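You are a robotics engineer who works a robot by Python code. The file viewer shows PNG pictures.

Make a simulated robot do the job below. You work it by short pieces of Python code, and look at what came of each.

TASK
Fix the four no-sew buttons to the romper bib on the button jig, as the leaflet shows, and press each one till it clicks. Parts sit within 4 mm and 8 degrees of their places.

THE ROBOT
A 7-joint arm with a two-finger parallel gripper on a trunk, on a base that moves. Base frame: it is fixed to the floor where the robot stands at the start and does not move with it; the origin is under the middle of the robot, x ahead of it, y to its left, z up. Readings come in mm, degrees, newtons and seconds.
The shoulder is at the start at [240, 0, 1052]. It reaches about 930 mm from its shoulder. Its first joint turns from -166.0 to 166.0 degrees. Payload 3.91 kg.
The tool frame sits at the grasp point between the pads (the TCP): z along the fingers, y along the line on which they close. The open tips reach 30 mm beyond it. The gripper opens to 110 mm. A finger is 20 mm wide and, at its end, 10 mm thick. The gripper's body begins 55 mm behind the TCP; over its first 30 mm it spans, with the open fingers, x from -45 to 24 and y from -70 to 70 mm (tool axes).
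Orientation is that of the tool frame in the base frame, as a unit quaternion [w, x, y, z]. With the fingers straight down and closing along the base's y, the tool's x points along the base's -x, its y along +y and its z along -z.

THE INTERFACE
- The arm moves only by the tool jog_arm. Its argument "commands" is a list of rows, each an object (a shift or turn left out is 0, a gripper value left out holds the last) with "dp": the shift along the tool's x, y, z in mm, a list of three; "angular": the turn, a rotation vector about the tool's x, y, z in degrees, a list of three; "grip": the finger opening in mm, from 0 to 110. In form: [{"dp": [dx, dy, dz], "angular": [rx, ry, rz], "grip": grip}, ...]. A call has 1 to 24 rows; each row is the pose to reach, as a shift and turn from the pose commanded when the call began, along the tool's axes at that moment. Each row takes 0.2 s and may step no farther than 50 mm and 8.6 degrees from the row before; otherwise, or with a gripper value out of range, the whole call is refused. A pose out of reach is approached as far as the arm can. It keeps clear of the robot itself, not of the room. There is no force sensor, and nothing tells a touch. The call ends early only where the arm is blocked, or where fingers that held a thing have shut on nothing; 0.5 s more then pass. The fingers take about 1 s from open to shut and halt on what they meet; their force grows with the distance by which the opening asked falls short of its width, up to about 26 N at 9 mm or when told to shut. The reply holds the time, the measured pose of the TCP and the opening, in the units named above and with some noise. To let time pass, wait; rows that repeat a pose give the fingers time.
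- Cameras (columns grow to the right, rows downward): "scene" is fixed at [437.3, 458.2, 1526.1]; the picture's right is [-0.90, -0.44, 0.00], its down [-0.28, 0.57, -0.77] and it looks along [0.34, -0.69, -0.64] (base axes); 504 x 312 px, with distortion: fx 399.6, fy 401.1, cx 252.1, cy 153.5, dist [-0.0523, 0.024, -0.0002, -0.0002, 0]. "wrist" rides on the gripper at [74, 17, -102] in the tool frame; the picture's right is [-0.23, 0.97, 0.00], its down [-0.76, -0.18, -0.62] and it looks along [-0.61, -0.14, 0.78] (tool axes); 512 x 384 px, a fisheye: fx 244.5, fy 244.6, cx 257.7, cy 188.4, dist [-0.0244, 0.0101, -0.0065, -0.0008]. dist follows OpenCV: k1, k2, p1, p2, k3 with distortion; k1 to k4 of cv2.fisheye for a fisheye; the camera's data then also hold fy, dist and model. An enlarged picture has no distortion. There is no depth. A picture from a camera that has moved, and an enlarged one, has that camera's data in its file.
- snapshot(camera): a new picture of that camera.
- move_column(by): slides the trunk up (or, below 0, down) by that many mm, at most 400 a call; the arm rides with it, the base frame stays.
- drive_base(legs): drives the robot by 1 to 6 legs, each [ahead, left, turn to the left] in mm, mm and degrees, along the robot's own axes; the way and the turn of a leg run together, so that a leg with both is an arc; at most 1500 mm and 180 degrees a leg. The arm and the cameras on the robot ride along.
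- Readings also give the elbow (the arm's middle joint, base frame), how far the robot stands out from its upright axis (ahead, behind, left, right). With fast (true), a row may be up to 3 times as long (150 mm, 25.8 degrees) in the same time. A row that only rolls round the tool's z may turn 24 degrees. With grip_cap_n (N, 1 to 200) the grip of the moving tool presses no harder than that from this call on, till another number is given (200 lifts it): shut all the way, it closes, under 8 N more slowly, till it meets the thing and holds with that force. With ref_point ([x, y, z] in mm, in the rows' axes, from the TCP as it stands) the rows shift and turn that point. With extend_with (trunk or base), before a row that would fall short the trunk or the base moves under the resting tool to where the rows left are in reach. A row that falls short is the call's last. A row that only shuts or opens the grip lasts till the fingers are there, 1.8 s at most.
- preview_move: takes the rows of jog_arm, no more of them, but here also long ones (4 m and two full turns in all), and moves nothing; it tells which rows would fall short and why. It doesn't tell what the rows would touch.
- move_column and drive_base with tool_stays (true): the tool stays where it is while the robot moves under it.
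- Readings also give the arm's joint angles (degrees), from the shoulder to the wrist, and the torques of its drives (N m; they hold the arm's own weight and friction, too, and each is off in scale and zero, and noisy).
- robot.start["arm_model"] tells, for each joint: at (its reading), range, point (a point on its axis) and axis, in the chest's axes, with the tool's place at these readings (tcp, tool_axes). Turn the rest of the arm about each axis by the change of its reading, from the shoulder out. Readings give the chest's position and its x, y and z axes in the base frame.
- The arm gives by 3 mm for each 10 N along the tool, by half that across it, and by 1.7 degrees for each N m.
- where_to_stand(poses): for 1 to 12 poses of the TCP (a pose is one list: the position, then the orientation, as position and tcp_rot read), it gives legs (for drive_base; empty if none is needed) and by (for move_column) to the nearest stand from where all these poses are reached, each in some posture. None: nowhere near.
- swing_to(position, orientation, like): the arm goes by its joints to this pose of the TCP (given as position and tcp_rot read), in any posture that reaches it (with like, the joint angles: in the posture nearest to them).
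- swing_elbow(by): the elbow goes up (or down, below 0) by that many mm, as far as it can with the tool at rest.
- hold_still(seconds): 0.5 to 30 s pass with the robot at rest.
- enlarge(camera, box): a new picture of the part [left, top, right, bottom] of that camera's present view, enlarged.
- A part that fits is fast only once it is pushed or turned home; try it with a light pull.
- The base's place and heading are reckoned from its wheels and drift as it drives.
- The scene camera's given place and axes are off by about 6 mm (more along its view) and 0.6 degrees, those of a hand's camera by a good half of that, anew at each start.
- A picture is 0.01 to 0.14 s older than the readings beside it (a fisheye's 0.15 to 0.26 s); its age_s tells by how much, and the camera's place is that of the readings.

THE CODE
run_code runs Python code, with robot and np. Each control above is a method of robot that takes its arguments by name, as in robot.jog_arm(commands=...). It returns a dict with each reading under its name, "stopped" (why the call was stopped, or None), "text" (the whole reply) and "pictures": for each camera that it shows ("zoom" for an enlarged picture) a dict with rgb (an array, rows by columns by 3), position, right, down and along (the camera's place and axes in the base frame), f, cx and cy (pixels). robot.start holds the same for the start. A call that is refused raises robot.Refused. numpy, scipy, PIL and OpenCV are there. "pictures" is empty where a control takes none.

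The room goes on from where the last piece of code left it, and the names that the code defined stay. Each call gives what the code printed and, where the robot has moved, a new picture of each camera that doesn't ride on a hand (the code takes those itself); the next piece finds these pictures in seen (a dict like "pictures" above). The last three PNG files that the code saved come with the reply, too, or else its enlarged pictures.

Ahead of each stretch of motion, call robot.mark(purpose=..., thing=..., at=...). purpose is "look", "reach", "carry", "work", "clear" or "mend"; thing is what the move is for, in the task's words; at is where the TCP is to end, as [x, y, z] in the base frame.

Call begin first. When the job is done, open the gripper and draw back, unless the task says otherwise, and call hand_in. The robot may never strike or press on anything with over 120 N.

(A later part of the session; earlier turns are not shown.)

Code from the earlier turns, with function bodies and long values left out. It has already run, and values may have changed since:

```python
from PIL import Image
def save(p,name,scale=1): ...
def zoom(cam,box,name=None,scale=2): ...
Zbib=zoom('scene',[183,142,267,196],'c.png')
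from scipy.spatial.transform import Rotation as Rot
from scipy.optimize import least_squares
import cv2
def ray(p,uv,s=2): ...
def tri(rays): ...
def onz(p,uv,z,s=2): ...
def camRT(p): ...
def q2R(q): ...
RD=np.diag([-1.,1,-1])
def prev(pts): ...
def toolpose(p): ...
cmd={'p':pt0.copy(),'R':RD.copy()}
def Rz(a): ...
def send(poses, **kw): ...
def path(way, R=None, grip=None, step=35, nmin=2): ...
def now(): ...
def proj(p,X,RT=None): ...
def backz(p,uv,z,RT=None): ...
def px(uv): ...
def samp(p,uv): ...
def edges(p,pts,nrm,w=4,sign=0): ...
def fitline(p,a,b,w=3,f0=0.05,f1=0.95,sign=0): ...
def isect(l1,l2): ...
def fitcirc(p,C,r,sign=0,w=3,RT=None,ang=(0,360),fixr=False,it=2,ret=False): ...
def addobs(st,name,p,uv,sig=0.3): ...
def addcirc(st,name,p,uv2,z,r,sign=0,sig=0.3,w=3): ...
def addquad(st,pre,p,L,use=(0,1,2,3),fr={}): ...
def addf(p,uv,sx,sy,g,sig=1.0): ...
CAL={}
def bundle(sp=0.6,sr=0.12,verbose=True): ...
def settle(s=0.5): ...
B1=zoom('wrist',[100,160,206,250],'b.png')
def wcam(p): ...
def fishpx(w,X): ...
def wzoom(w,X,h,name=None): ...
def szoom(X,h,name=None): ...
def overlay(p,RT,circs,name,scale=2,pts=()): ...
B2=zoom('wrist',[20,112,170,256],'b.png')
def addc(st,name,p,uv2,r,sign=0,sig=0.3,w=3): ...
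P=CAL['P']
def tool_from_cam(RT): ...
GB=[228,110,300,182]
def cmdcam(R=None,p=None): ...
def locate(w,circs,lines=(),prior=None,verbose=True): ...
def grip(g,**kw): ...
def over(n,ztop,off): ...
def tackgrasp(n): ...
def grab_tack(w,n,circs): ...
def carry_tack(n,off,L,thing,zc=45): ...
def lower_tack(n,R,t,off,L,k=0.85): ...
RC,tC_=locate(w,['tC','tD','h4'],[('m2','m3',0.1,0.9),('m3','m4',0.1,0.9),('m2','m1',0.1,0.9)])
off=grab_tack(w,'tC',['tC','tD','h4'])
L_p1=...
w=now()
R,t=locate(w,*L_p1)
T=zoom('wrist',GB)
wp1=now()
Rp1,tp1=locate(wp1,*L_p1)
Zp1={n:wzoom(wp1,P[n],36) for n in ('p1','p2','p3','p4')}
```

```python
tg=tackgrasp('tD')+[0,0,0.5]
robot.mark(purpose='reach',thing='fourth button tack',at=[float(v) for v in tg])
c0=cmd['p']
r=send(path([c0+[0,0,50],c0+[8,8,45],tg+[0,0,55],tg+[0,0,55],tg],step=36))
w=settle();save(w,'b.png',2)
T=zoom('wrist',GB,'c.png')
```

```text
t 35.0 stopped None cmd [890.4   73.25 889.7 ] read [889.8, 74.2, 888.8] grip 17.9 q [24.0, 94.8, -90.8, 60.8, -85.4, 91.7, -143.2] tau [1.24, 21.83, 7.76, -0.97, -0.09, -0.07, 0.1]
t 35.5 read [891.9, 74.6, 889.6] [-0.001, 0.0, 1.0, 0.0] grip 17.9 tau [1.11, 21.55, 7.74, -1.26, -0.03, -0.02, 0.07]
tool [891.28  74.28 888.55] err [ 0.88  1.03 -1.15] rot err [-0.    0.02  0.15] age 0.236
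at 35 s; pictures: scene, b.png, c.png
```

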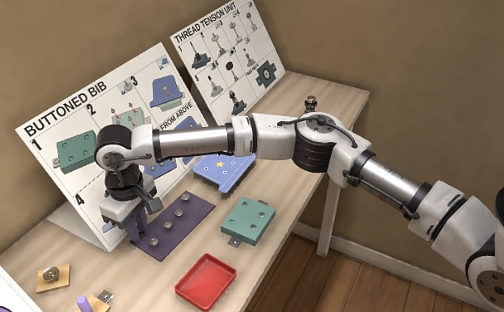

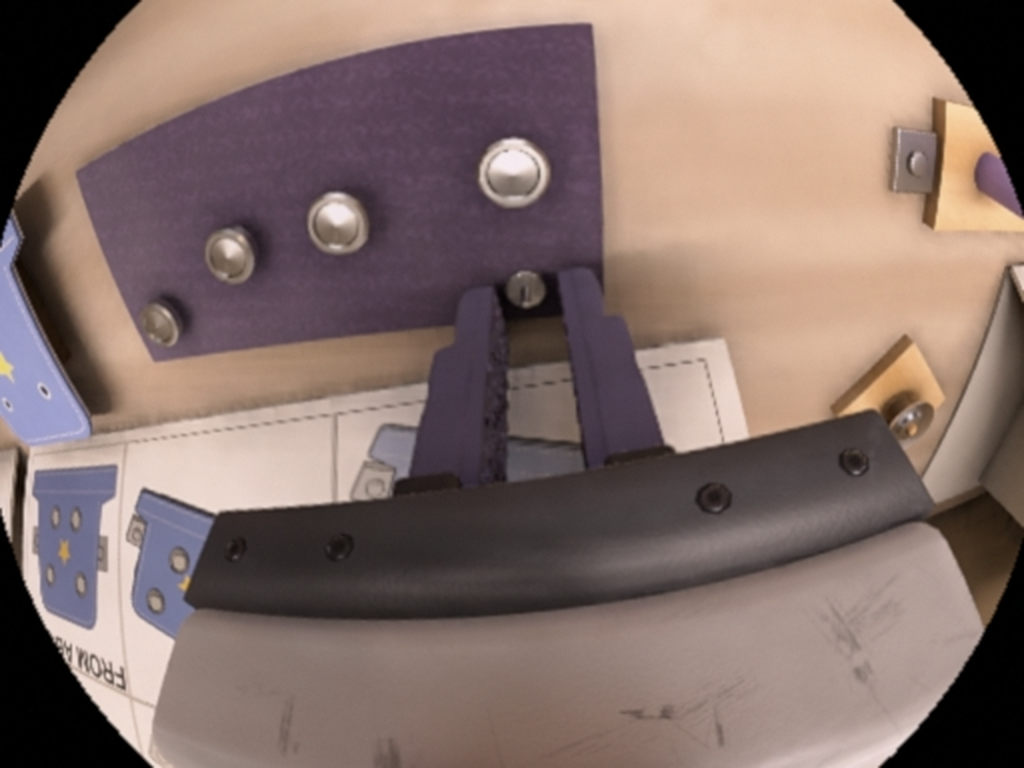

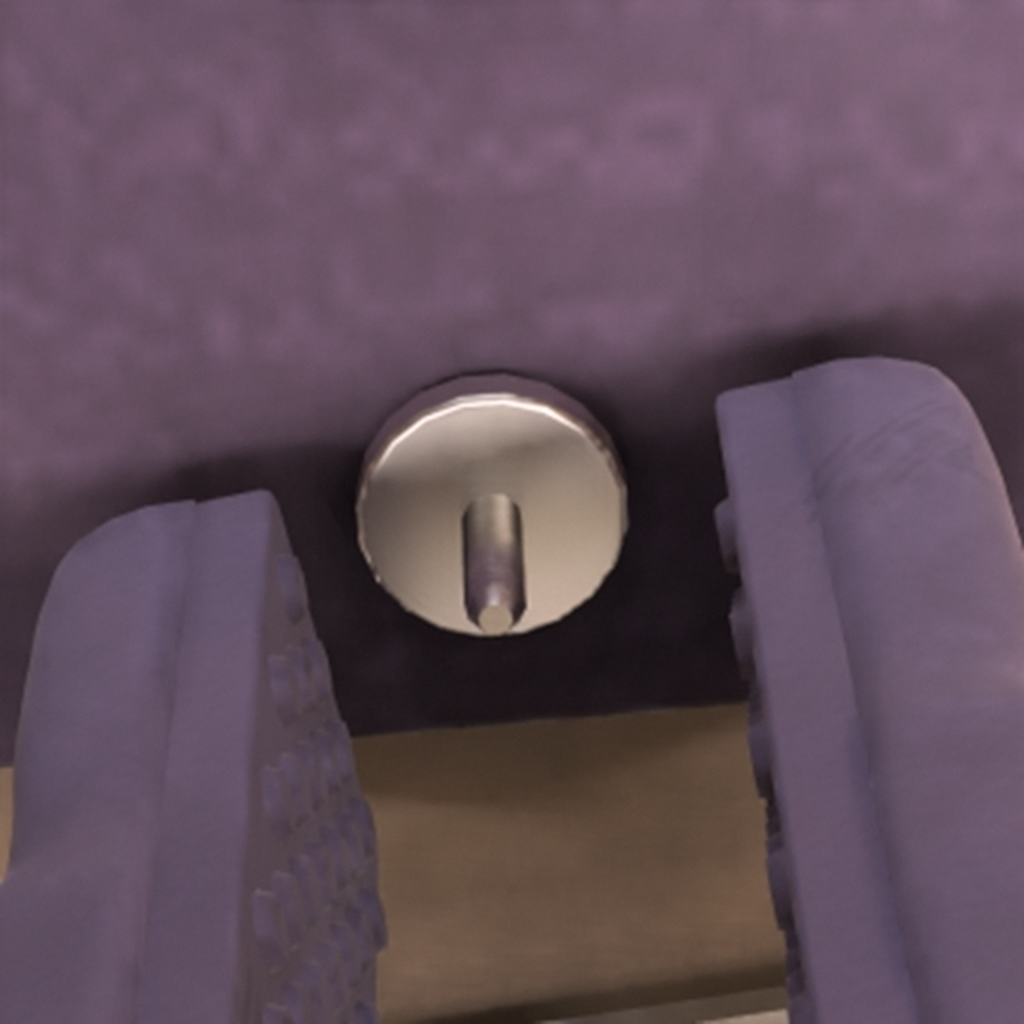

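```python
RDd,tD_=locate(w,['tD','h4'],[('m2','m3',0.1,0.9),('m3','m4',0.1,0.7),('m2','m1',0.1,0.6)])
capD={n:wzoom(w,P[n],32) for n in ('c1','c2','c3','c4')}; camD=cmdcam(RDd,tD_)
save(capD['c1'],'c.png')
off=grab_tack(w,'tD',['tD','h4'])
L_p4=([],[('j2','j3',0.05,0.45),('j2','j3',0.55,0.95),('j2','j1',0.05,0.5),('j2','j1',0.5,0.95),('j3','j4',0.05,0.3),('j3','j4',0.4,0.75),('j1','j4',0.05,0.55)])
R,t=carry_tack('p4',off,L_p4,'fourth button tack',35)
T=zoom('wrist',GB)
print('arc',fitcirc(T,P['p4'],6.63,1,8,cmdcam(R,t),ang=(115,240),fixr=True,it=3),P['p4'])
```

```text
res mm [('tD', [0.09, -0.03], 5.91), ('h4', [0.0, -0.07], 4.74), ('m2m3', [0.05, 0.09]), ('m3m4', [0.14, -0.07]), ('m2m1', [0.11, 0.07])]
located [890.56  74.19 889.13] minus cmd [ 0.17  0.94 -0.57] rot [-0.01  0.08  0.08]
res mm [('tD', [0.0, 0.0], 5.83), ('h4', [-0.0, -0.0], 4.72)]
located [890.34  74.27 889.24] minus cmd [-0.05  1.03 -0.46] rot [0.01 0.02 0.12]
tack in tool [ 5.14 -0.92 31.71]
t 36.5 stopped None cmd [890.4   73.25 889.7 ] read [891.9, 74.6, 889.7] grip 1.3 q [24.0, 94.8, -90.8, 60.9, -85.4, 91.7, -143.1] tau [0.97, 21.29, 7.73, -1.4, -0.01, -0.06, 0.07]
t 38.7 stopped None cmd [730.58 -35.44 907.01] read [730.1, -35.8, 907.2] grip 1.7 q [56.9, 96.8, -86.4, 104.8, -82.5, 91.8, -131.8] tau [1.29, 15.73, 9.15, -1.57, -0.01, -0.01, -0.04]
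t 39.2 read [730.0, -36.0, 907.3] [-0.001, 0.0, 1.0, 0.0] grip 1.7 tau [0.77, 16.22, 8.84, -1.9, -0.05, -0.08, 0.06]
tool [730.48 -35.14 907.31] err [-0.1  0.3  0.3] rot err [ 0.03 -0.03  0.16] age 0.245
res mm [('j2j3', [0.02, 0.07]), ('j2j3', [0.03, 0.03]), ('j2j1', [0.13, -0.0]), ('j2j1', [0.04, 0.02]), ('j3j4', [-0.18, -0.16]), ('j3j4', [0.1, 0.01]), ('j1j4', [-0.12, -0.13])]
located [730.42 -35.   906.98] minus cmd [-0.16  0.43 -0.03] rot [0.02 0.07 0.07]
tack at [725.2  -35.05 875.28] pocket [725.39 -35.49 869.78]
arc (array([725.71, -35.46, 869.78]), 6.63, np.float64(0.03300809729887533)) [725.39 -35.49 869.78]
at 39 s; pictures: scene, c.png, a.png, b.png
```

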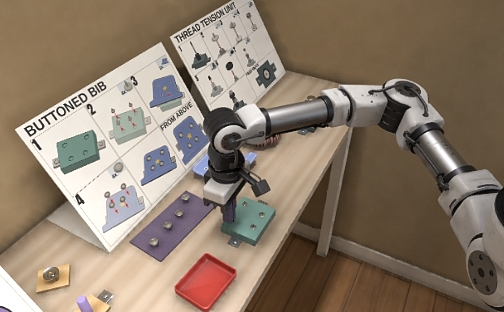

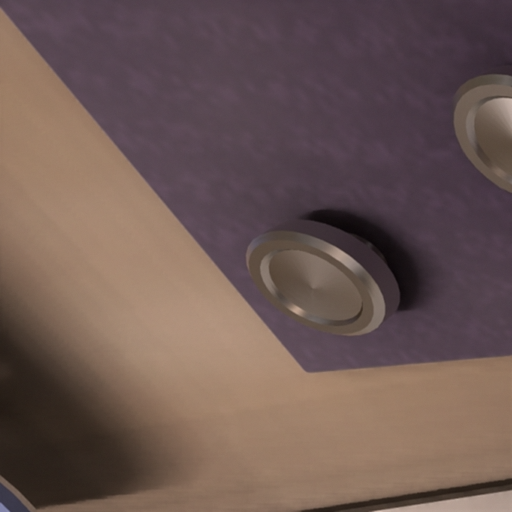

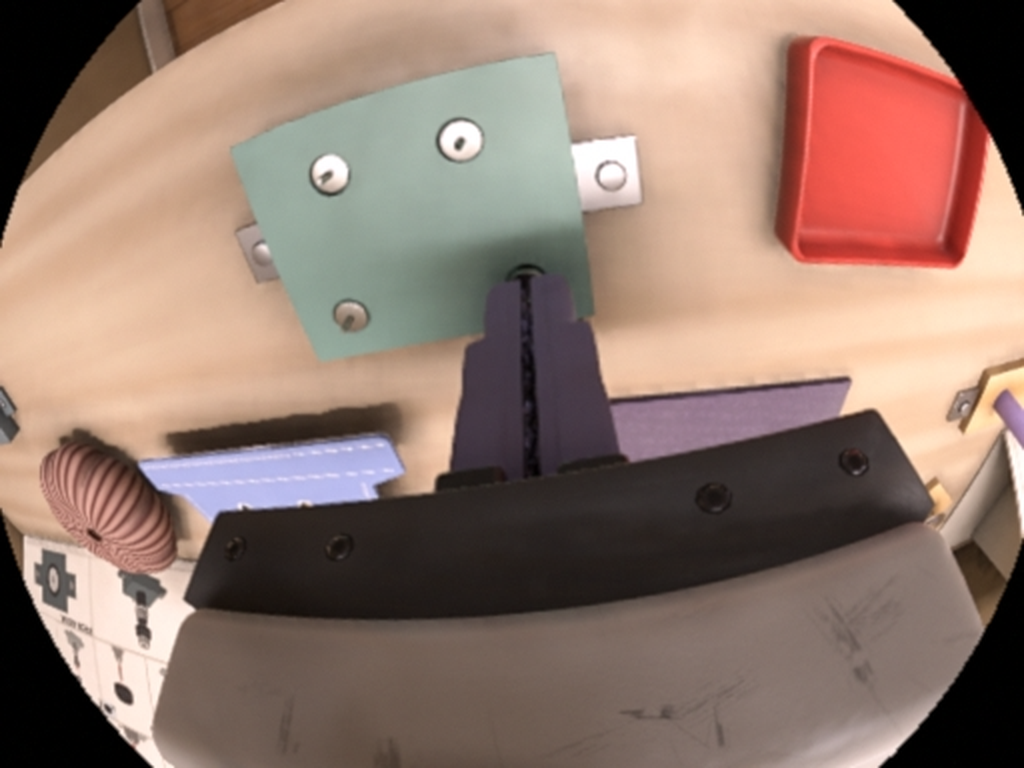

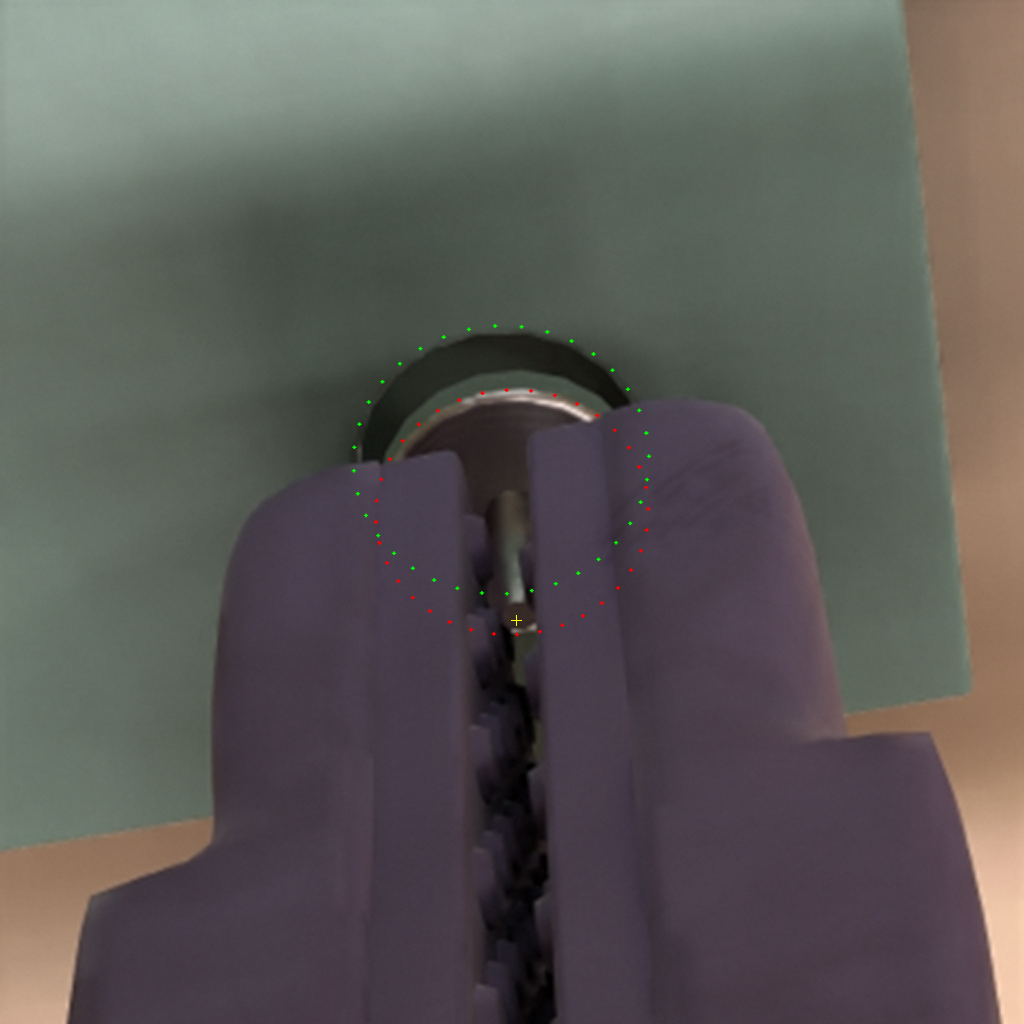

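```python
e=lower_tack('p4',R,t+[-0.25,0,0],off,L_p4,0.75)
```

```text
move [ 0.33 -0.33 -5.18]
t 40.0 stopped None cmd [730.91 -35.76 901.83] read [730.6, -35.0, 902.9] grip 1.7 q [56.8, 96.4, -86.9, 104.8, -82.9, 91.4, -131.8] tau [0.75, 15.92, 8.74, -1.21, 0.01, -0.06, 0.03]
t 40.5 read [730.6, -34.9, 902.9] [-0.001, 0.0, 1.0, 0.0] grip 1.7 tau [0.8, 15.96, 8.84, -1.66, -0.04, 0.0, 0.02]
tool [731.04 -35.03 902.76] err [0.13 0.73 0.92] rot err [0.02 0.09 0.11] age 0.232
res mm [('j2j3', [0.01, 0.04]), ('j2j3', [0.03, -0.0]), ('j2j1', [0.09, -0.03]), ('j2j1', [0.02, 0.02]), ('j3j4', [-0.15, -0.14]), ('j3j4', [0.13, 0.04]), ('j1j4', [-0.06, -0.08])]
located [730.65 -34.97 901.74] minus cmd [-0.27  0.79 -0.09] rot [0.01 0.15 0.04]
tack at [725.37 -35.02 870.05] pocket [725.39 -35.49 869.78] diff [-0.02  0.46  0.27]
at 41 s; pictures: scene, b.png
```

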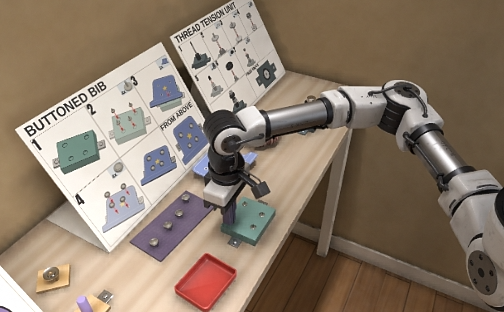

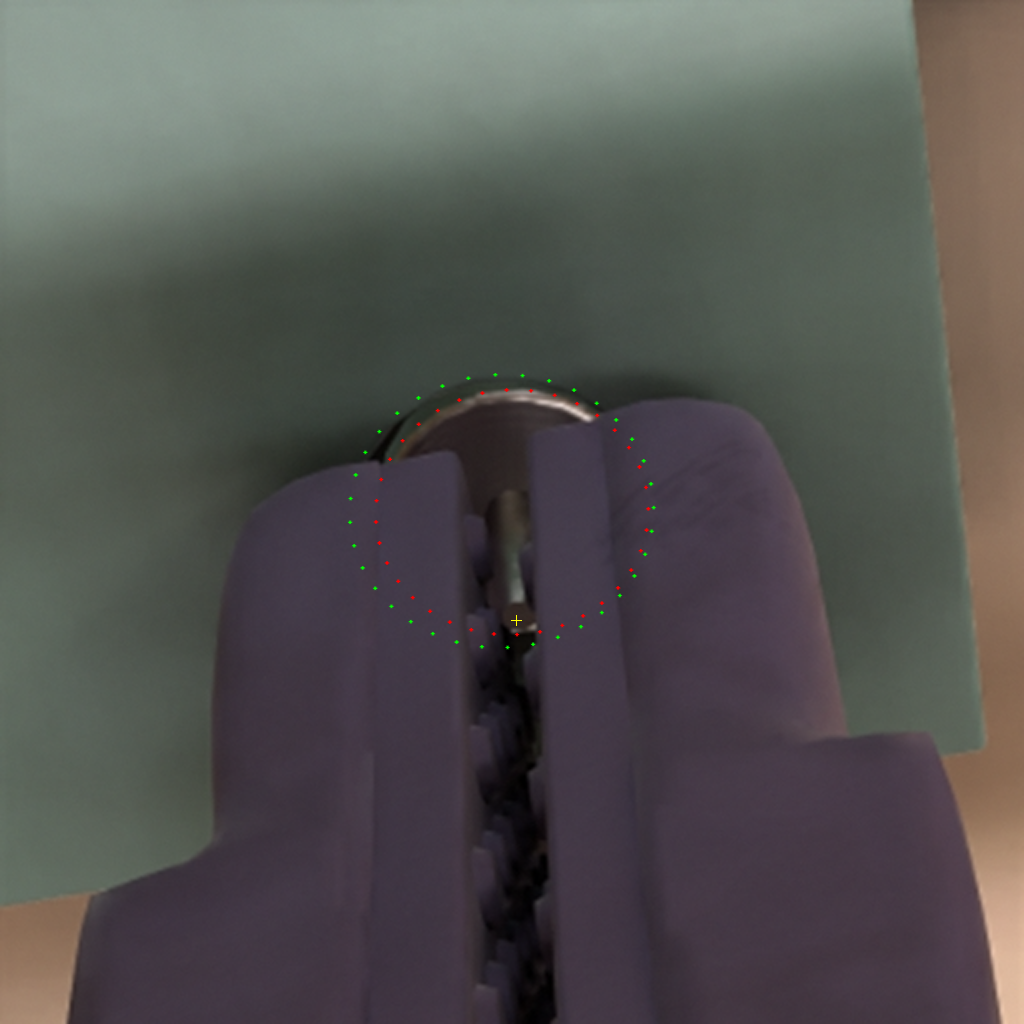

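```python
robot.mark(purpose='clear',thing='fourth button tack',at=[float(v) for v in cmd['p']])
r=grip(18)
wp4=now();Rp4,tp4=locate(wp4,*L_p4)
Zp4={n:wzoom(wp4,P[n],36) for n in ('p1','p2','p3','p4')}
Jp4=zoom('wrist',[110,20,310,190],'a.png')
# bib frame: origin = mean of the holes, u toward the top edge
hc=np.mean([P['h%d'%i] for i in (1,2,3,4)],0);pc=np.mean([P['p%d'%i] for i in (1,2,3,4)],0)
HOLES=np.array([[24,-30],[-24,-20],[-24,20],[24,30.]])
def fit2d(Q):
    Q=np.array(Q)[:,:2];c=Q.mean(0);a=np.arctan2(np.sum(HOLES[:,0]*(Q-c)[:,1]-HOLES[:,1]*(Q-c)[:,0]),np.sum(HOLES*(Q-c)))
    a=np.degrees(a);return c,a,(Q-c)@Rz(a)[:2,:2]-HOLES
cb,ab,e=fit2d([P['h%d'%i] for i in (1,2,3,4)]);print('bib',cb,ab,e)
cj,aj,e=fit2d([P['p%d'%i] for i in (1,2,3,4)]);print('jig',cj,aj,e)
def rect(p,RT,c,a,z,ur,vr,s):
    u,v=np.meshgrid(np.arange(ur[1],ur[0],-1/s),np.arange(vr[1],vr[0],-1/s),indexing='ij')
    X=np.stack([u,v,0*u],-1)@Rz(a).T+np.r_[c[:2],z]
    return samp(p,proj(p,X,RT)).clip(0,255).astype(np.uint8)
SB=szoom(P['h4']+[15,20,0],18,'c.png')
im=np.ascontiguousarray(rect(Zbib,CAL['c']['s'],cb,ab,874.8,(-70,65),(-85,85),6))
for v in (-55,55): cv2.line(im,(int((85-v)*6),0),(int((85-v)*6),400),(255,0,0),1)
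for u in (30,40,50): cv2.line(im,(0,int((65-u)*6)),(1020,int((65-u)*6)),(0,255,0),1)
Image.fromarray(im).save('b.png')
for nm,p,RT in (('s',Zbib,CAL['c']['s']),('w1',B1,CAL['c']['w1']),('w2',B2,CAL['c']['w2'])):
    I=rect(p,RT,cb,ab,874.8,(-70,65),(-85,85),10).astype(float);b=I[...,2]-I[...,0]
    out=[]
    for u in (-20,0,20,30,35,40,42,44,46,48,50,52,54):
        row=b[int((65-u)*10)];th=(np.median(row[600:1100])+(-35))/2;k=np.where(row[200:1550]>th)[0]+200
        out.append((u,round(float(85-k[0]/10),1),round(float(85-k[-1]/10),1)))
    print(nm,out)
```

```text
t 41.3 stopped None cmd [730.91 -35.76 901.83] read [730.6, -34.9, 902.9] grip 18.6 q [56.9, 96.4, -86.9, 104.8, -82.9, 91.4, -131.8] tau [1.04, 15.28, 9.23, -1.47, -0.06, -0.08, 0.09]
tool [731.04 -35.03 902.76] err [0.13 0.73 0.92] rot err [0.02 0.09 0.11] age 0.234
res mm [('j2j3', [0.0, 0.05]), ('j2j3', [0.03, 0.0]), ('j2j1', [0.07, -0.03]), ('j2j1', [0.03, 0.02]), ('j3j4', [-0.14, -0.14]), ('j3j4', [0.14, 0.02]), ('j1j4', [-0.05, -0.08])]
located [730.67 -34.97 901.76] minus cmd [-0.25  0.79 -0.07] rot [0.01 0.15 0.04]
bib [ 835.71 -185.32] -2.23338639550495 [[-0.01 -0.03]
 [-0.   -0.04]
 [ 0.02  0.03]
 [-0.01  0.04]]
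jig [700.21 -64.5 ] -2.300969418533552 [[-0.01 -0.01]
 [ 0.03 -0.01]
 [-0.02  0.03]
 [-0.    0.  ]]
s [(-20, 62.0, -60.1), (0, 59.7, -57.9), (20, 57.5, -55.7), (30, 56.4, -54.6), (35, 55.9, -54.1), (40, 55.3, -53.6), (42, 54.8, -53.3), (44, 54.2, -52.8), (46, 53.3, -52.2), (48, 52.1, -51.2), (50, 50.4, -49.9), (52, 48.6, -48.6), (54, 45.9, -46.0)]
w1 [(-20, 61.2, -59.9), (0, 59.0, -57.7), (20, 56.8, -55.5), (30, 55.7, -54.5), (35, 55.1, -53.8), (40, 54.5, -53.4), (42, 54.1, -53.1), (44, 53.5, -52.9), (46, 52.8, -52.7), (48, 51.7, -51.4), (50, 50.2, -49.7), (52, 65.0, -48.1), (54, 45.1, -44.2)]
w2 [(-20, 61.6, -59.8), (0, 59.3, -57.6), (20, 57.2, -55.2), (30, 56.2, -54.2), (35, 55.6, -53.6), (40, 54.9, -53.1), (42, 54.4, -52.8), (44, 53.9, -52.5), (46, 53.2, -52.5), (48, 51.9, -51.1), (50, 50.3, -49.5), (52, 48.7, -47.8), (54, 45.5, -44.5)]
at 41 s; pictures: scene, a.png, c.png, b.png
```

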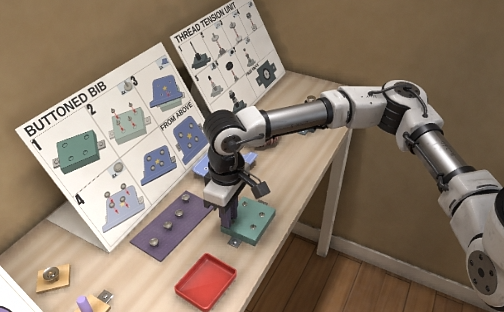

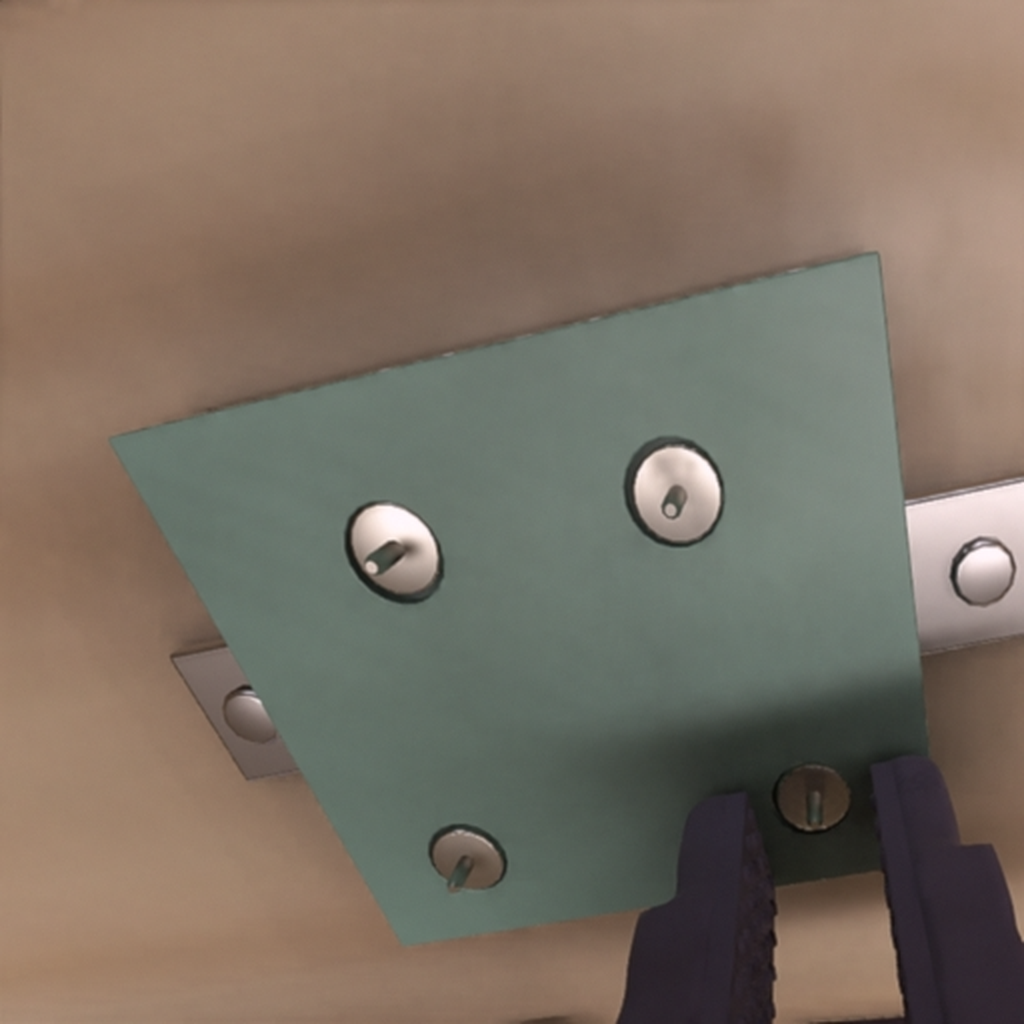

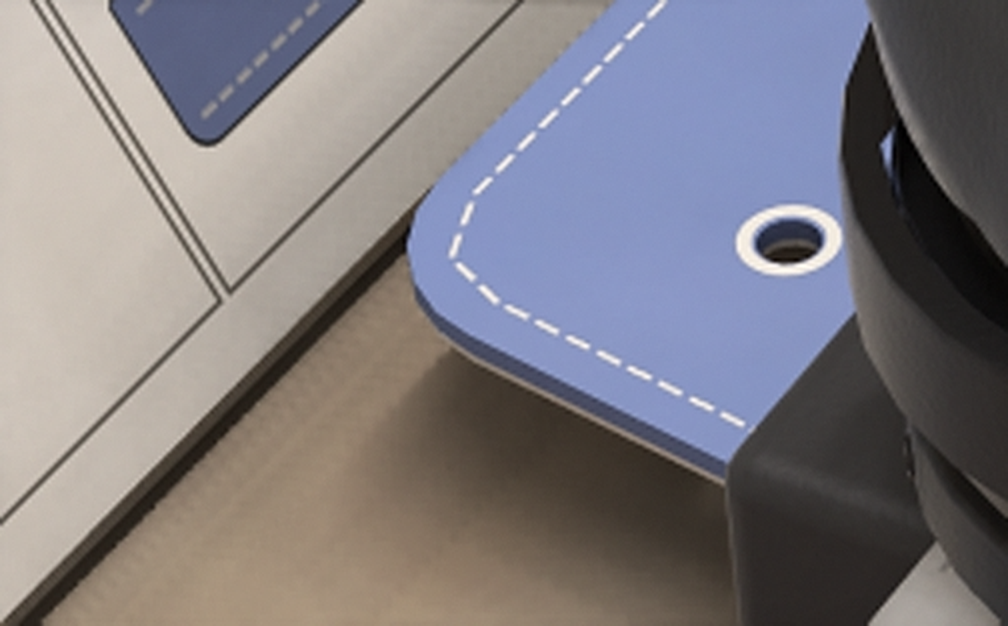

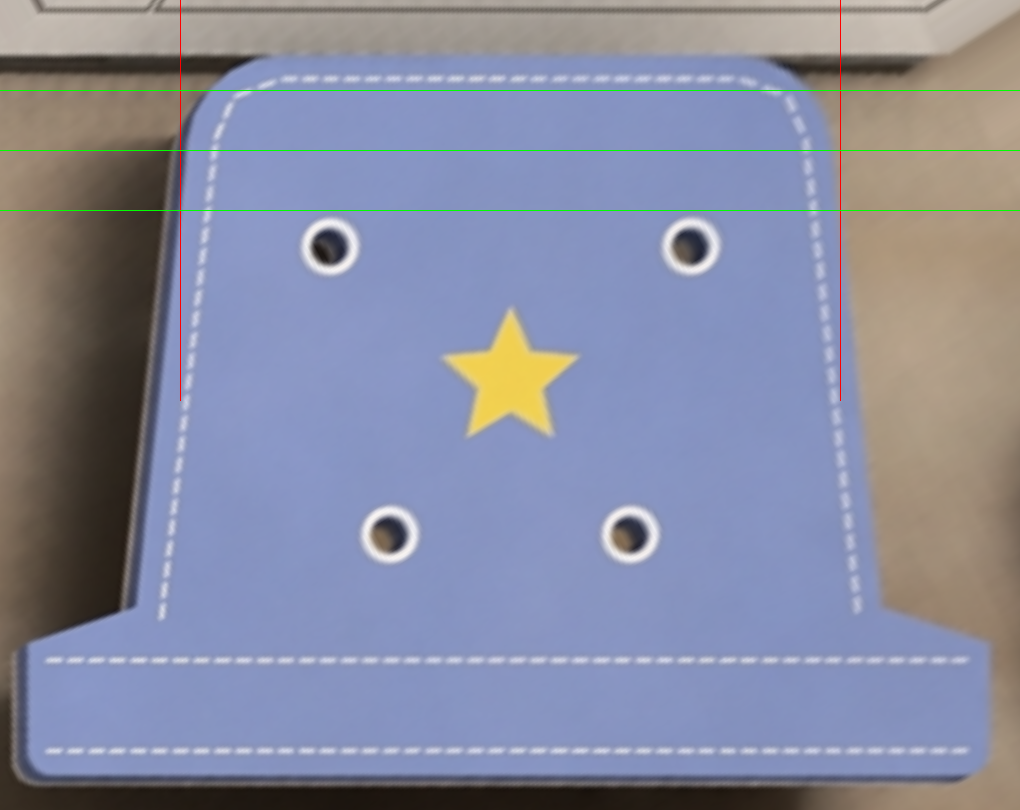

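```python
RT=cmdcam(Rp4,tp4);RT1=cmdcam(Rp1,tp1)
TK={}
for n in ('p1','p2','p3','p4'):
    C,rr,e=fitcirc(Zp4[n],P[n],5.9,-1,8,RT,it=3);print(n,C-P[n],rr,e);TK[n]=C
    if n!='p4':
        C,rr,e=fitcirc(Zp1[n],P[n],5.9,-1,8,RT1,it=3);print('   ',C-P[n],rr,e)
print('leaflet foot',backz(B2,px((990,722)),852,CAL['c']['w2']),backz(B1,px((411,771)),852,CAL['c']['w1']))
RB=Rz(ab)@RD;ub=Rz(ab)[:,0]
def bibp(u,z): return np.r_[cb,z]+u*ub
def preview(poses):
    rows=[dict(dp=[float(v) for v in cmd['R'].T@(np.array(p)-cmd['p'])],angular=[float(v) for v in Rot.from_matrix(cmd['R'].T@R).as_rotvec(degrees=True)]) for p,R,g in poses]
    r=robot.preview_move(commands=rows);print(r['text'])
c0=cmd['p'];hv=bibp(53,911)
ps=path([c0+[0,0,50],c0+[8,-8,45],hv+[0,0,40],hv+[0,0,35],hv],R=RB,step=36)
ps=[(p,R,(None if i<2 else 110)) for i,(p,R,g) in enumerate(ps)]
print(np.array([q[0] for q in ps]))
preview(ps+[(bibp(47,897),RB,None),(bibp(47,925),RB,None),(np.r_[cj,915]+47*ub,RB,None)])
```

```text
p1 [ 0.96 -0.38  0.  ] 5.82213789628603 0.05332525789261666
    [ 0.42 -0.24  0.  ] 6.2552145858704575 0.10990916792006722
p2 [-0.25  0.35  0.  ] 5.656776196546065 0.04426373642284265
    [-0.25  0.45  0.  ] 5.647246017347426 0.023683581250004693
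p3 [0.55 0.33 0.  ] 5.634656492270878 0.024320731506453974
    [0.46 0.31 0.  ] 5.645870438088955 0.02164120910268963
p4 [0.06 0.5  0.  ] 5.942532659727792 0.033522560979474036
leaflet foot [ 909.16 -155.88  852.  ] [ 905.07 -285.78  852.  ]
[[ 730.99  -35.84  907.93]
 [ 733.61  -38.38  924.11]
 [ 748.08  -52.34  937.91]
 [ 769.94  -73.38  943.59]
 [ 794.72  -97.19  945.86]
 [ 820.42 -121.87  946.18]
 [ 845.24 -145.71  944.76]
 [ 867.36 -166.94  940.98]
 [ 884.01 -182.92  932.01]
 [ 888.6  -187.31  917.1 ]
 [ 888.67 -187.38  911.  ]]
every row is in reach
at 41 s; pictures: scene
```

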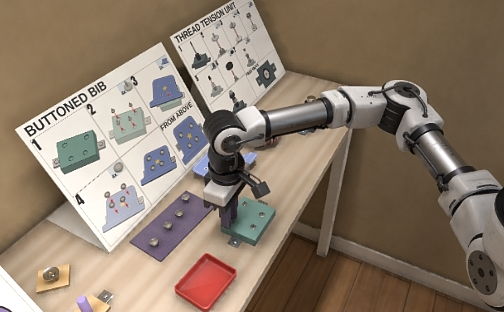

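```python
robot.mark(purpose='reach',thing='romper bib',at=[float(v) for v in bibp(47,897)])
r=send(ps)
w=settle();save(w,'a.png',2)
R,t=locate(w,['h1','h2','h3','h4'])
print('in bib frame',Rz(ab).T@(t-np.r_[cb,874.8]))
ZL=zoom('wrist',[130,125,214,209],'b.png');ZR=zoom('wrist',[315,90,399,174],'c.png')
```

```text
t 43.9 stopped None cmd [ 888.67 -187.38  911.  ] read [889.3, -186.4, 910.4] grip 109.9 q [42.0, 95.8, -89.5, 51.6, -85.8, 94.1, -168.1] tau [1.05, 22.0, 6.5, -0.77, -0.16, -0.1, 0.13]
t 44.4 read [889.3, -186.5, 910.3] [-0.001, 0.018, 1.0, 0.0] grip 109.9 tau [0.78, 22.24, 6.58, -0.71, 0.0, -0.01, 0.03]
tool [ 889.34 -187.3   911.04] err [0.67 0.08 0.04] rot err [0.08 0.01 0.08] age 0.242
res mm [('h1', [-0.03, -0.0], 4.68), ('h2', [-0.0, 0.04], 4.67), ('h3', [0.01, 0.0], 4.67), ('h4', [0.02, -0.04], 4.67)]
located [ 889.08 -187.44  910.45] minus cmd [ 0.41 -0.06 -0.55] rot [0.07 0.01 0.15]
in bib frame [53.41 -0.04 35.65]
at 44 s; pictures: scene, a.png, b.png, c.png
```

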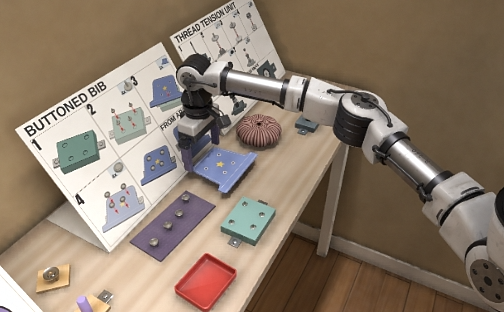

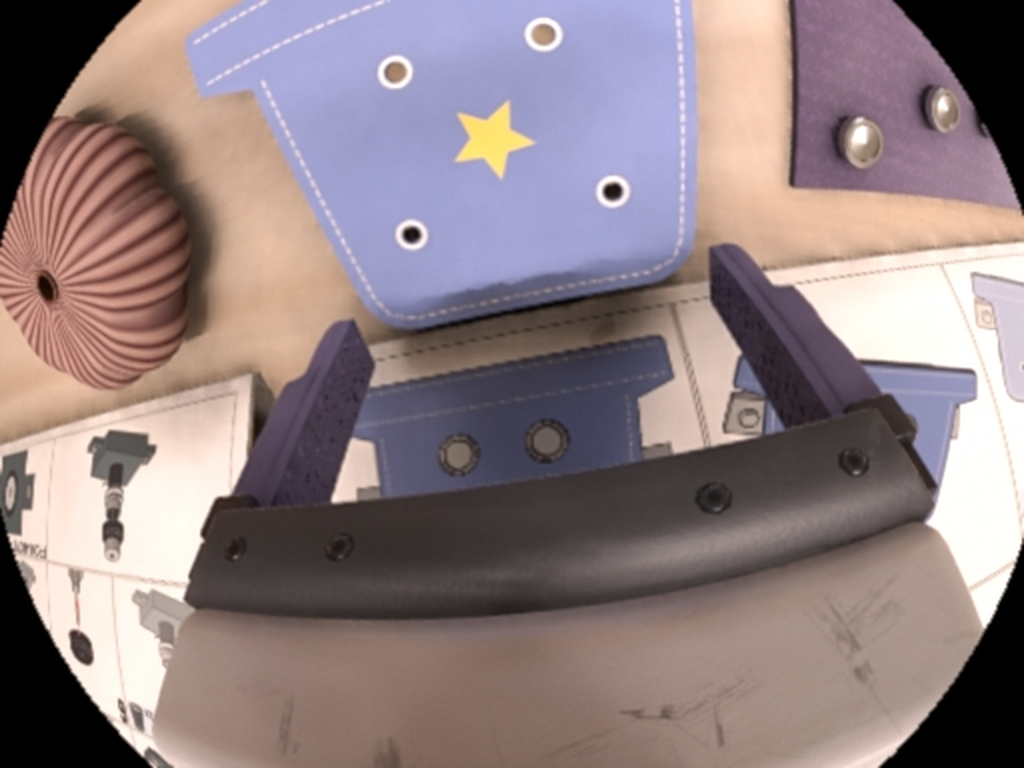

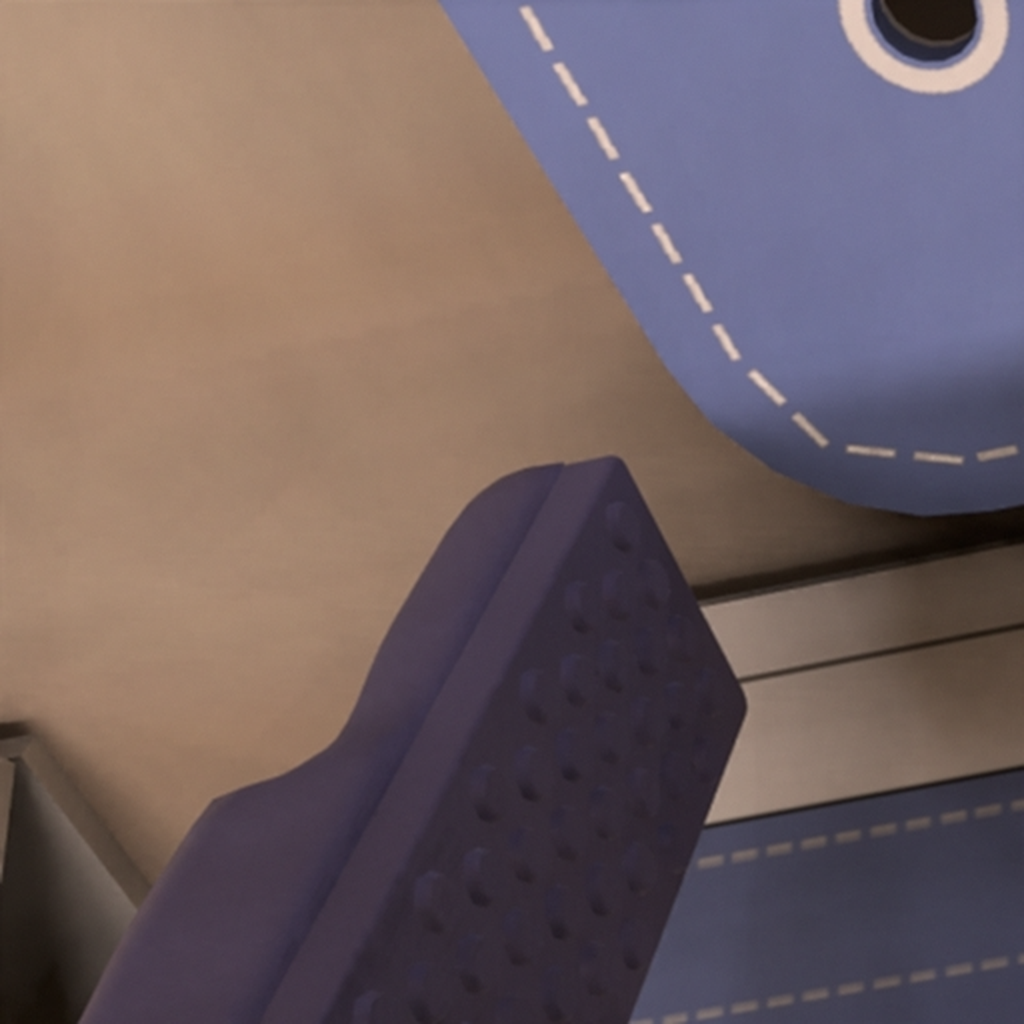

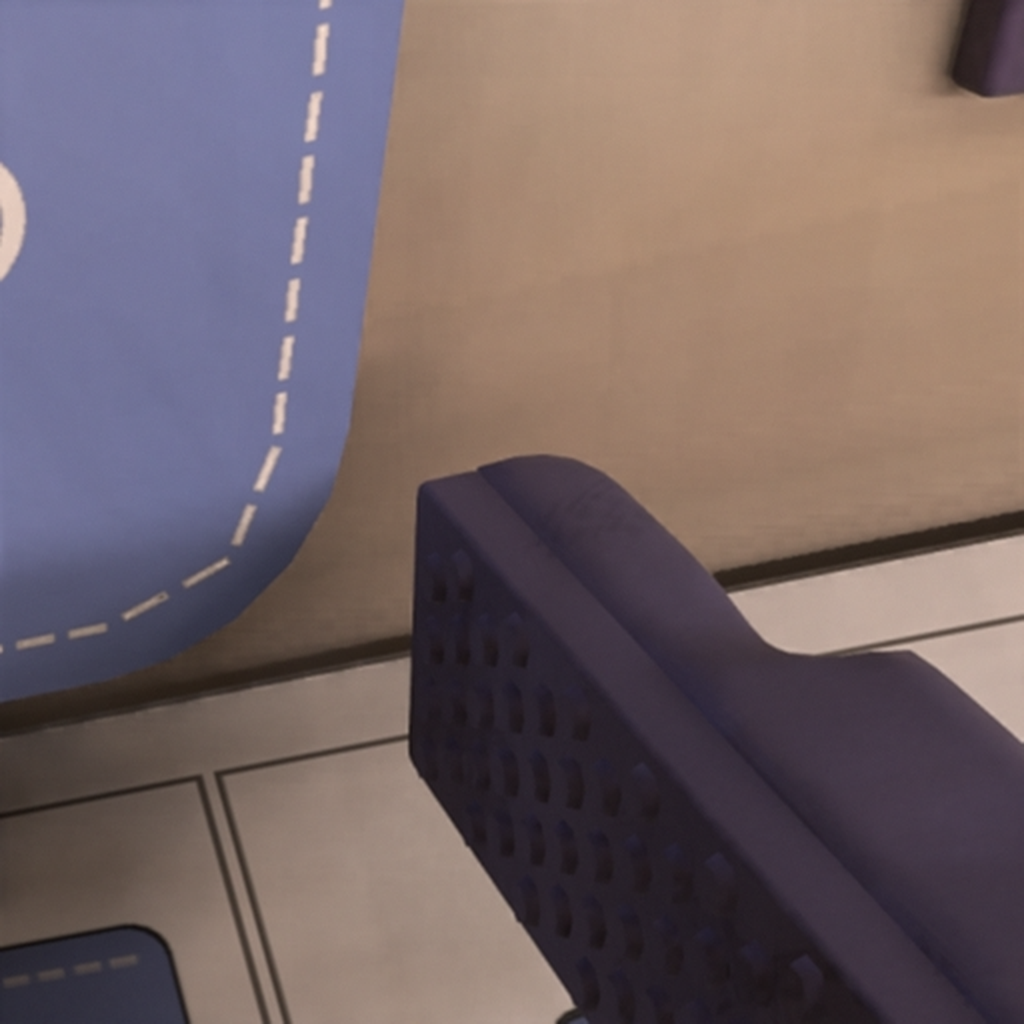

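```python
RT=cmdcam(R,t)
for p,sg in ((ZL,-1),(ZR,1)):
    us=np.array([24,28,32,36,38,40,42,44,46]);X=np.stack([us,sg*(57.9-0.109*us),0*us],1)@Rz(ab).T+np.r_[cb,874.8]
    a=proj(p,X,RT);n=proj(p,X+sg*Rz(ab)[:,1],RT)-a;n/=np.linalg.norm(n,axis=1)[:,None]
    e,g=edges(p,a,n,10);print(((backz(p,e,874.8,RT)-np.r_[cb,0])@Rz(ab))[:,1])
r=send(path([bibp(52.5,900),bibp(46,897.5)],step=7))
w=settle();save(w,'a.png',2)
R,t=locate(w,['h1','h2','h3','h4'])
print('in bib frame',Rz(ab).T@(t-np.r_[cb,874.8]))
ZL=zoom('wrist',[130,125,214,209],'b.png');ZR=zoom('wrist',[315,90,399,174],'c.png')
```

```text
[-55.39 -54.96 -54.51 -54.07 -53.88 -53.62 -53.4  -52.89 -52.38]
[55.44 55.   54.57 54.11 53.89 53.66 53.45 52.95 52.4 ]
t 45.5 stopped None cmd [ 881.68 -187.11  897.5 ] read [881.7, -188.0, 896.5] grip 109.9 q [43.9, 94.8, -89.8, 55.0, -86.2, 92.9, -166.6] tau [0.62, 21.79, 7.04, -1.17, 0.02, -0.06, 0.02]
t 46.0 read [881.9, -188.0, 896.6] [-0.002, 0.019, 1.0, 0.001] grip 109.9 tau [0.77, 22.23, 7.21, -1.27, 0.01, -0.06, 0.04]
tool [ 882.6  -187.8   896.55] err [ 0.92 -0.69 -0.95] rot err [-0.08  0.05  0.15] age 0.246
res mm [('h1', [-0.01, -0.02], 4.67), ('h2', [0.01, 0.02], 4.68), ('h3', [-0.02, -0.01], 4.68), ('h4', [0.02, 0.0], 4.67)]
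located [ 882.28 -187.78  896.88] minus cmd [ 0.6  -0.67 -0.62] rot [-0.08  0.04  0.17]
in bib frame [46.63 -0.64 22.08]
at 46 s; pictures: scene, a.png, b.png, c.png
```

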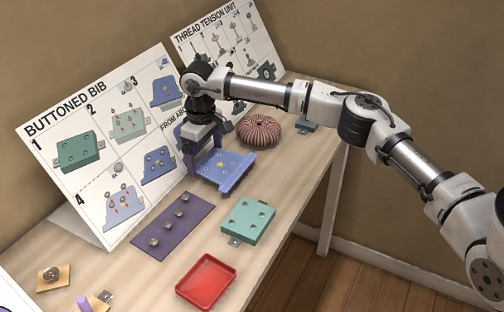

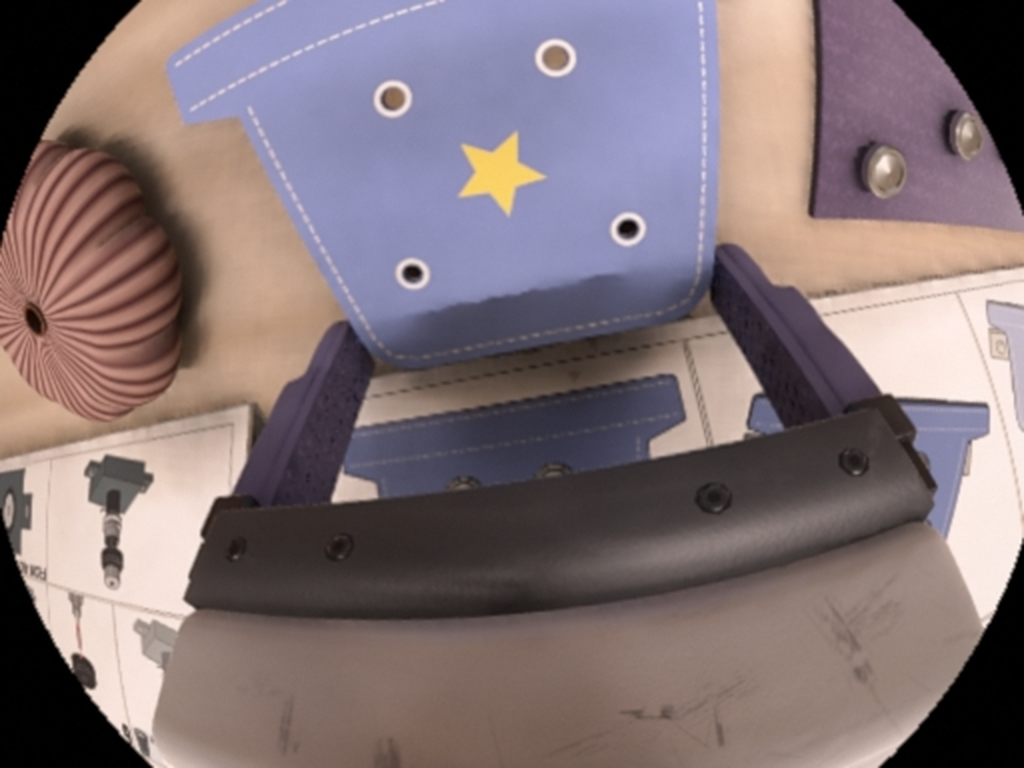

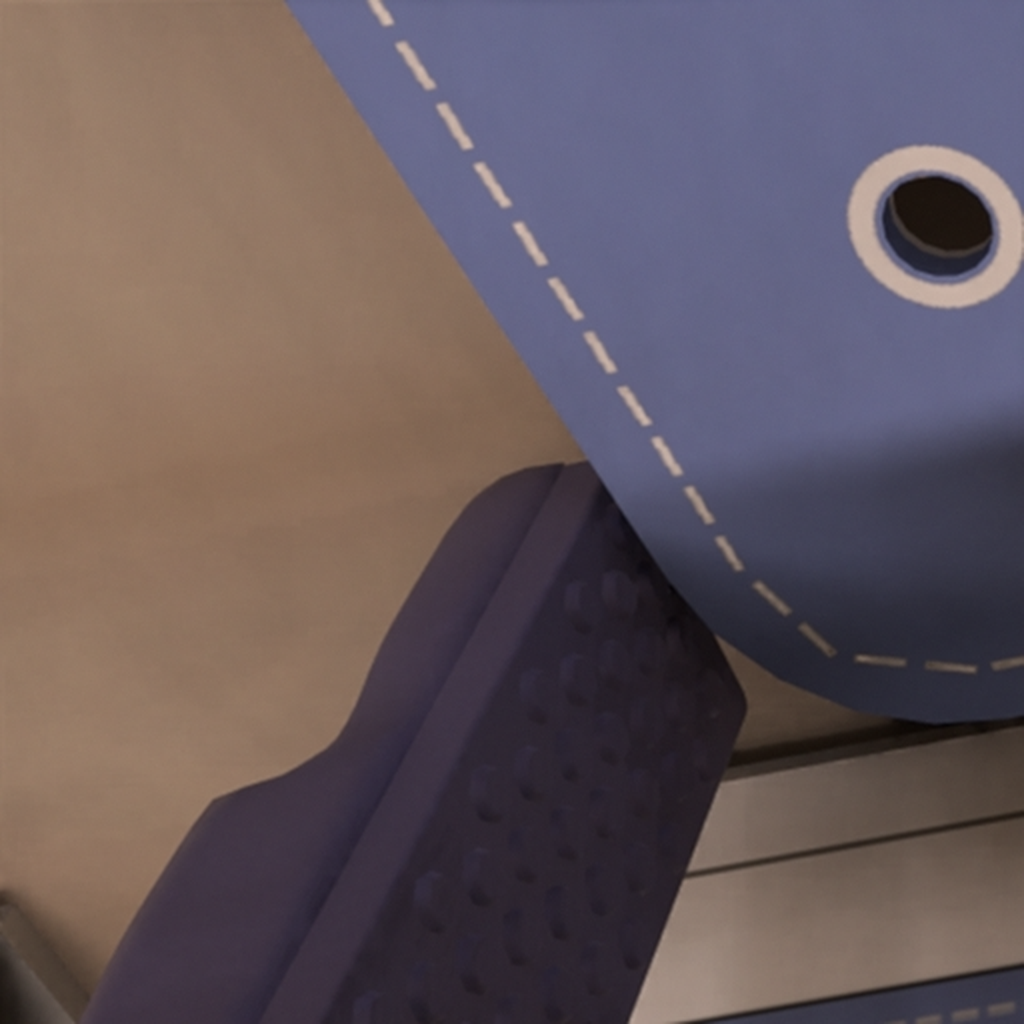

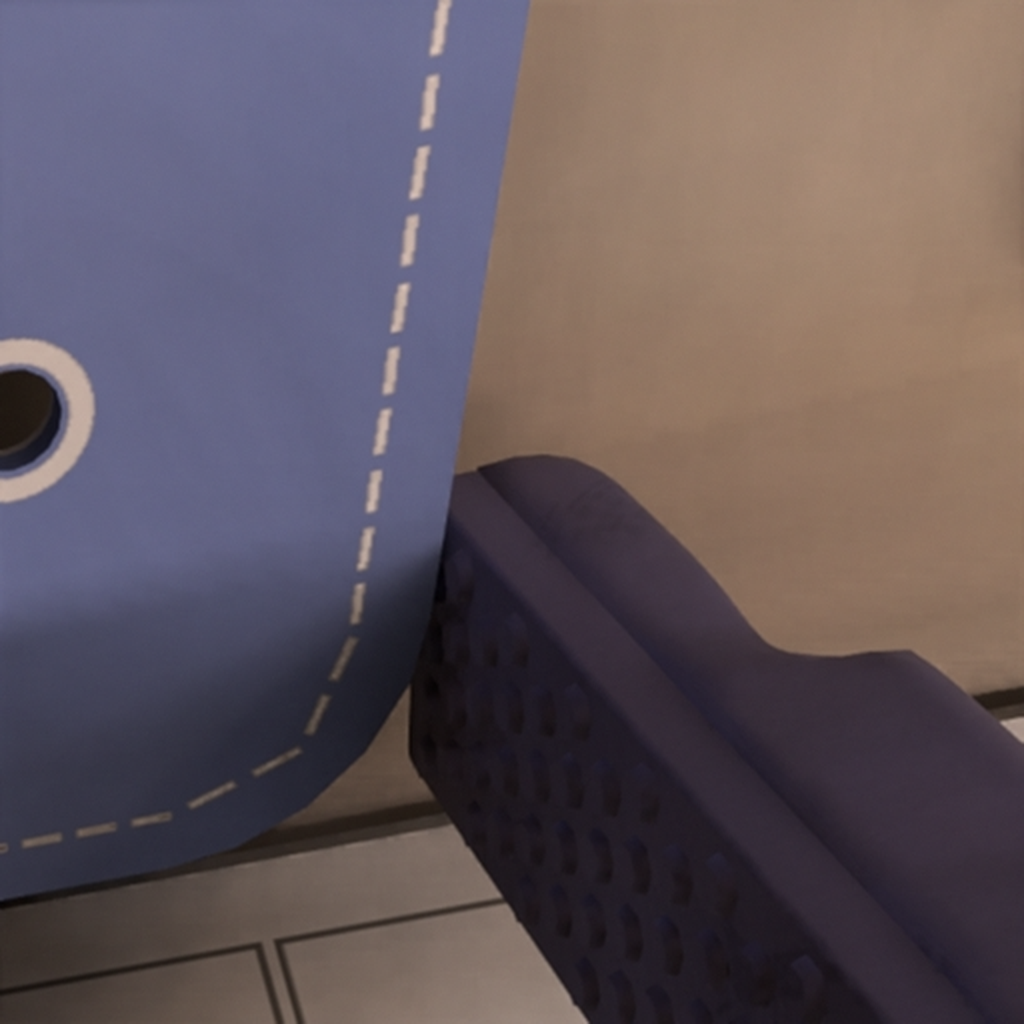

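```python
H3=np.c_[HOLES*1.001,np.zeros(4)]
def bibpose(w,R,t,Rb,tb,use=(0,1,2,3),wm0=2.5):
    RT=cmdcam(R,t)
    zs=[wzoom(w,tb+Rb@H3[i],34) for i in range(4)]
    x=np.zeros(6)
    def pose(x): return Rot.from_rotvec(np.radians(x[3:])).as_matrix()@Rb,tb+x[:3]
    for wm in (wm0,0.5,0.25):
        Rq,tq=pose(x);loc=(Rq.T@RT[0],Rq.T@(RT[1]-tq));ob=[]
        for i in use:
            z=zs[i];s=z['f']/((H3[i]-loc[1])@loc[0])[2]
            C,rr,e=fitcirc(z,H3[i],4.68,-1,max(2,wm*s),loc,it=3);ob.append((i,z,proj(z,C,loc),s,rr,e))
        def f(x):
            Rq,tq=pose(x);return np.r_[np.concatenate([(proj(z,tq+Rq@H3[i],RT)-m)/s/0.02 for i,z,m,s,rr,e in ob]),x[3:5]/3]
        o=least_squares(f,x);x=o.x
    Rq,tq=pose(x)
    print('bib',tq,'euler',Rot.from_matrix(Rq).as_euler('xyz',degrees=True),'res',np.abs(o.fun[:-2]).max()*0.02,[round(float(q[4]),2) for q in ob])
    return Rq,tq,zs
Rb,tb,_=bibpose(w,R,t,Rz(ab),np.r_[cb,874.8])
r=grip(92,grip_cap_n=200)
assert r['grip_width']>102
robot.mark(purpose='carry',thing='romper bib',at=[float(v) for v in np.r_[cj,895]+46.6*ub])
Rbt,tbt=R.T@Rb,R.T@(tb-t)
r=send(path([cmd['p']+[0,0,14]],step=8))
w=settle();save(w,'a.png',2)
R,t=toolpose(w)[0],(cmd['p']*2+toolpose(w)[1])/3
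Rb,tb,_=bibpose(w,R,t,R@Rbt,t+R@tbt)
print('in tool',R.T@(tb-t),'was',tbt)
S=szoom(tb,45,'b.png')
```

```text
bib [ 835.73 -185.31  874.73] euler [-0.21  0.07 -2.21] res 0.01566145069600854 [4.68, 4.68, 4.67, 4.67]
t 46.8 stopped None cmd [ 881.68 -187.11  897.5 ] read [882.8, -187.9, 897.6] grip 106.3 q [43.9, 94.8, -89.8, 55.1, -86.2, 92.9, -166.5] tau [0.8, 21.98, 6.98, -0.5, -0.08, -0.03, 0.11]
t 47.7 stopped None cmd [ 881.68 -187.11  911.5 ] read [881.5, -187.2, 911.2] grip 106.3 q [43.7, 95.8, -89.3, 54.5, -85.6, 94.0, -166.8] tau [0.44, 22.04, 7.17, -1.48, -0.01, 0.08, 0.04]
t 48.2 read [881.6, -187.1, 911.1] [-0.002, 0.019, 1.0, 0.001] grip 106.3 tau [0.71, 21.61, 6.87, -1.02, -0.01, -0.04, 0.06]
tool [ 883.23 -188.53  911.25] err [ 1.56 -1.42 -0.25] rot err [0.02 0.1  0.22] age 0.252
bib [ 835.9  -185.76  889.32] euler [-0.31  0.24 -2.3 ] res 0.00650079074224477 [4.68, 4.68, 4.68, 4.68]
in tool [46.29  0.19 22.17] was [46.59  0.82 22.18]
at 48 s; pictures: scene, a.png, b.png
```

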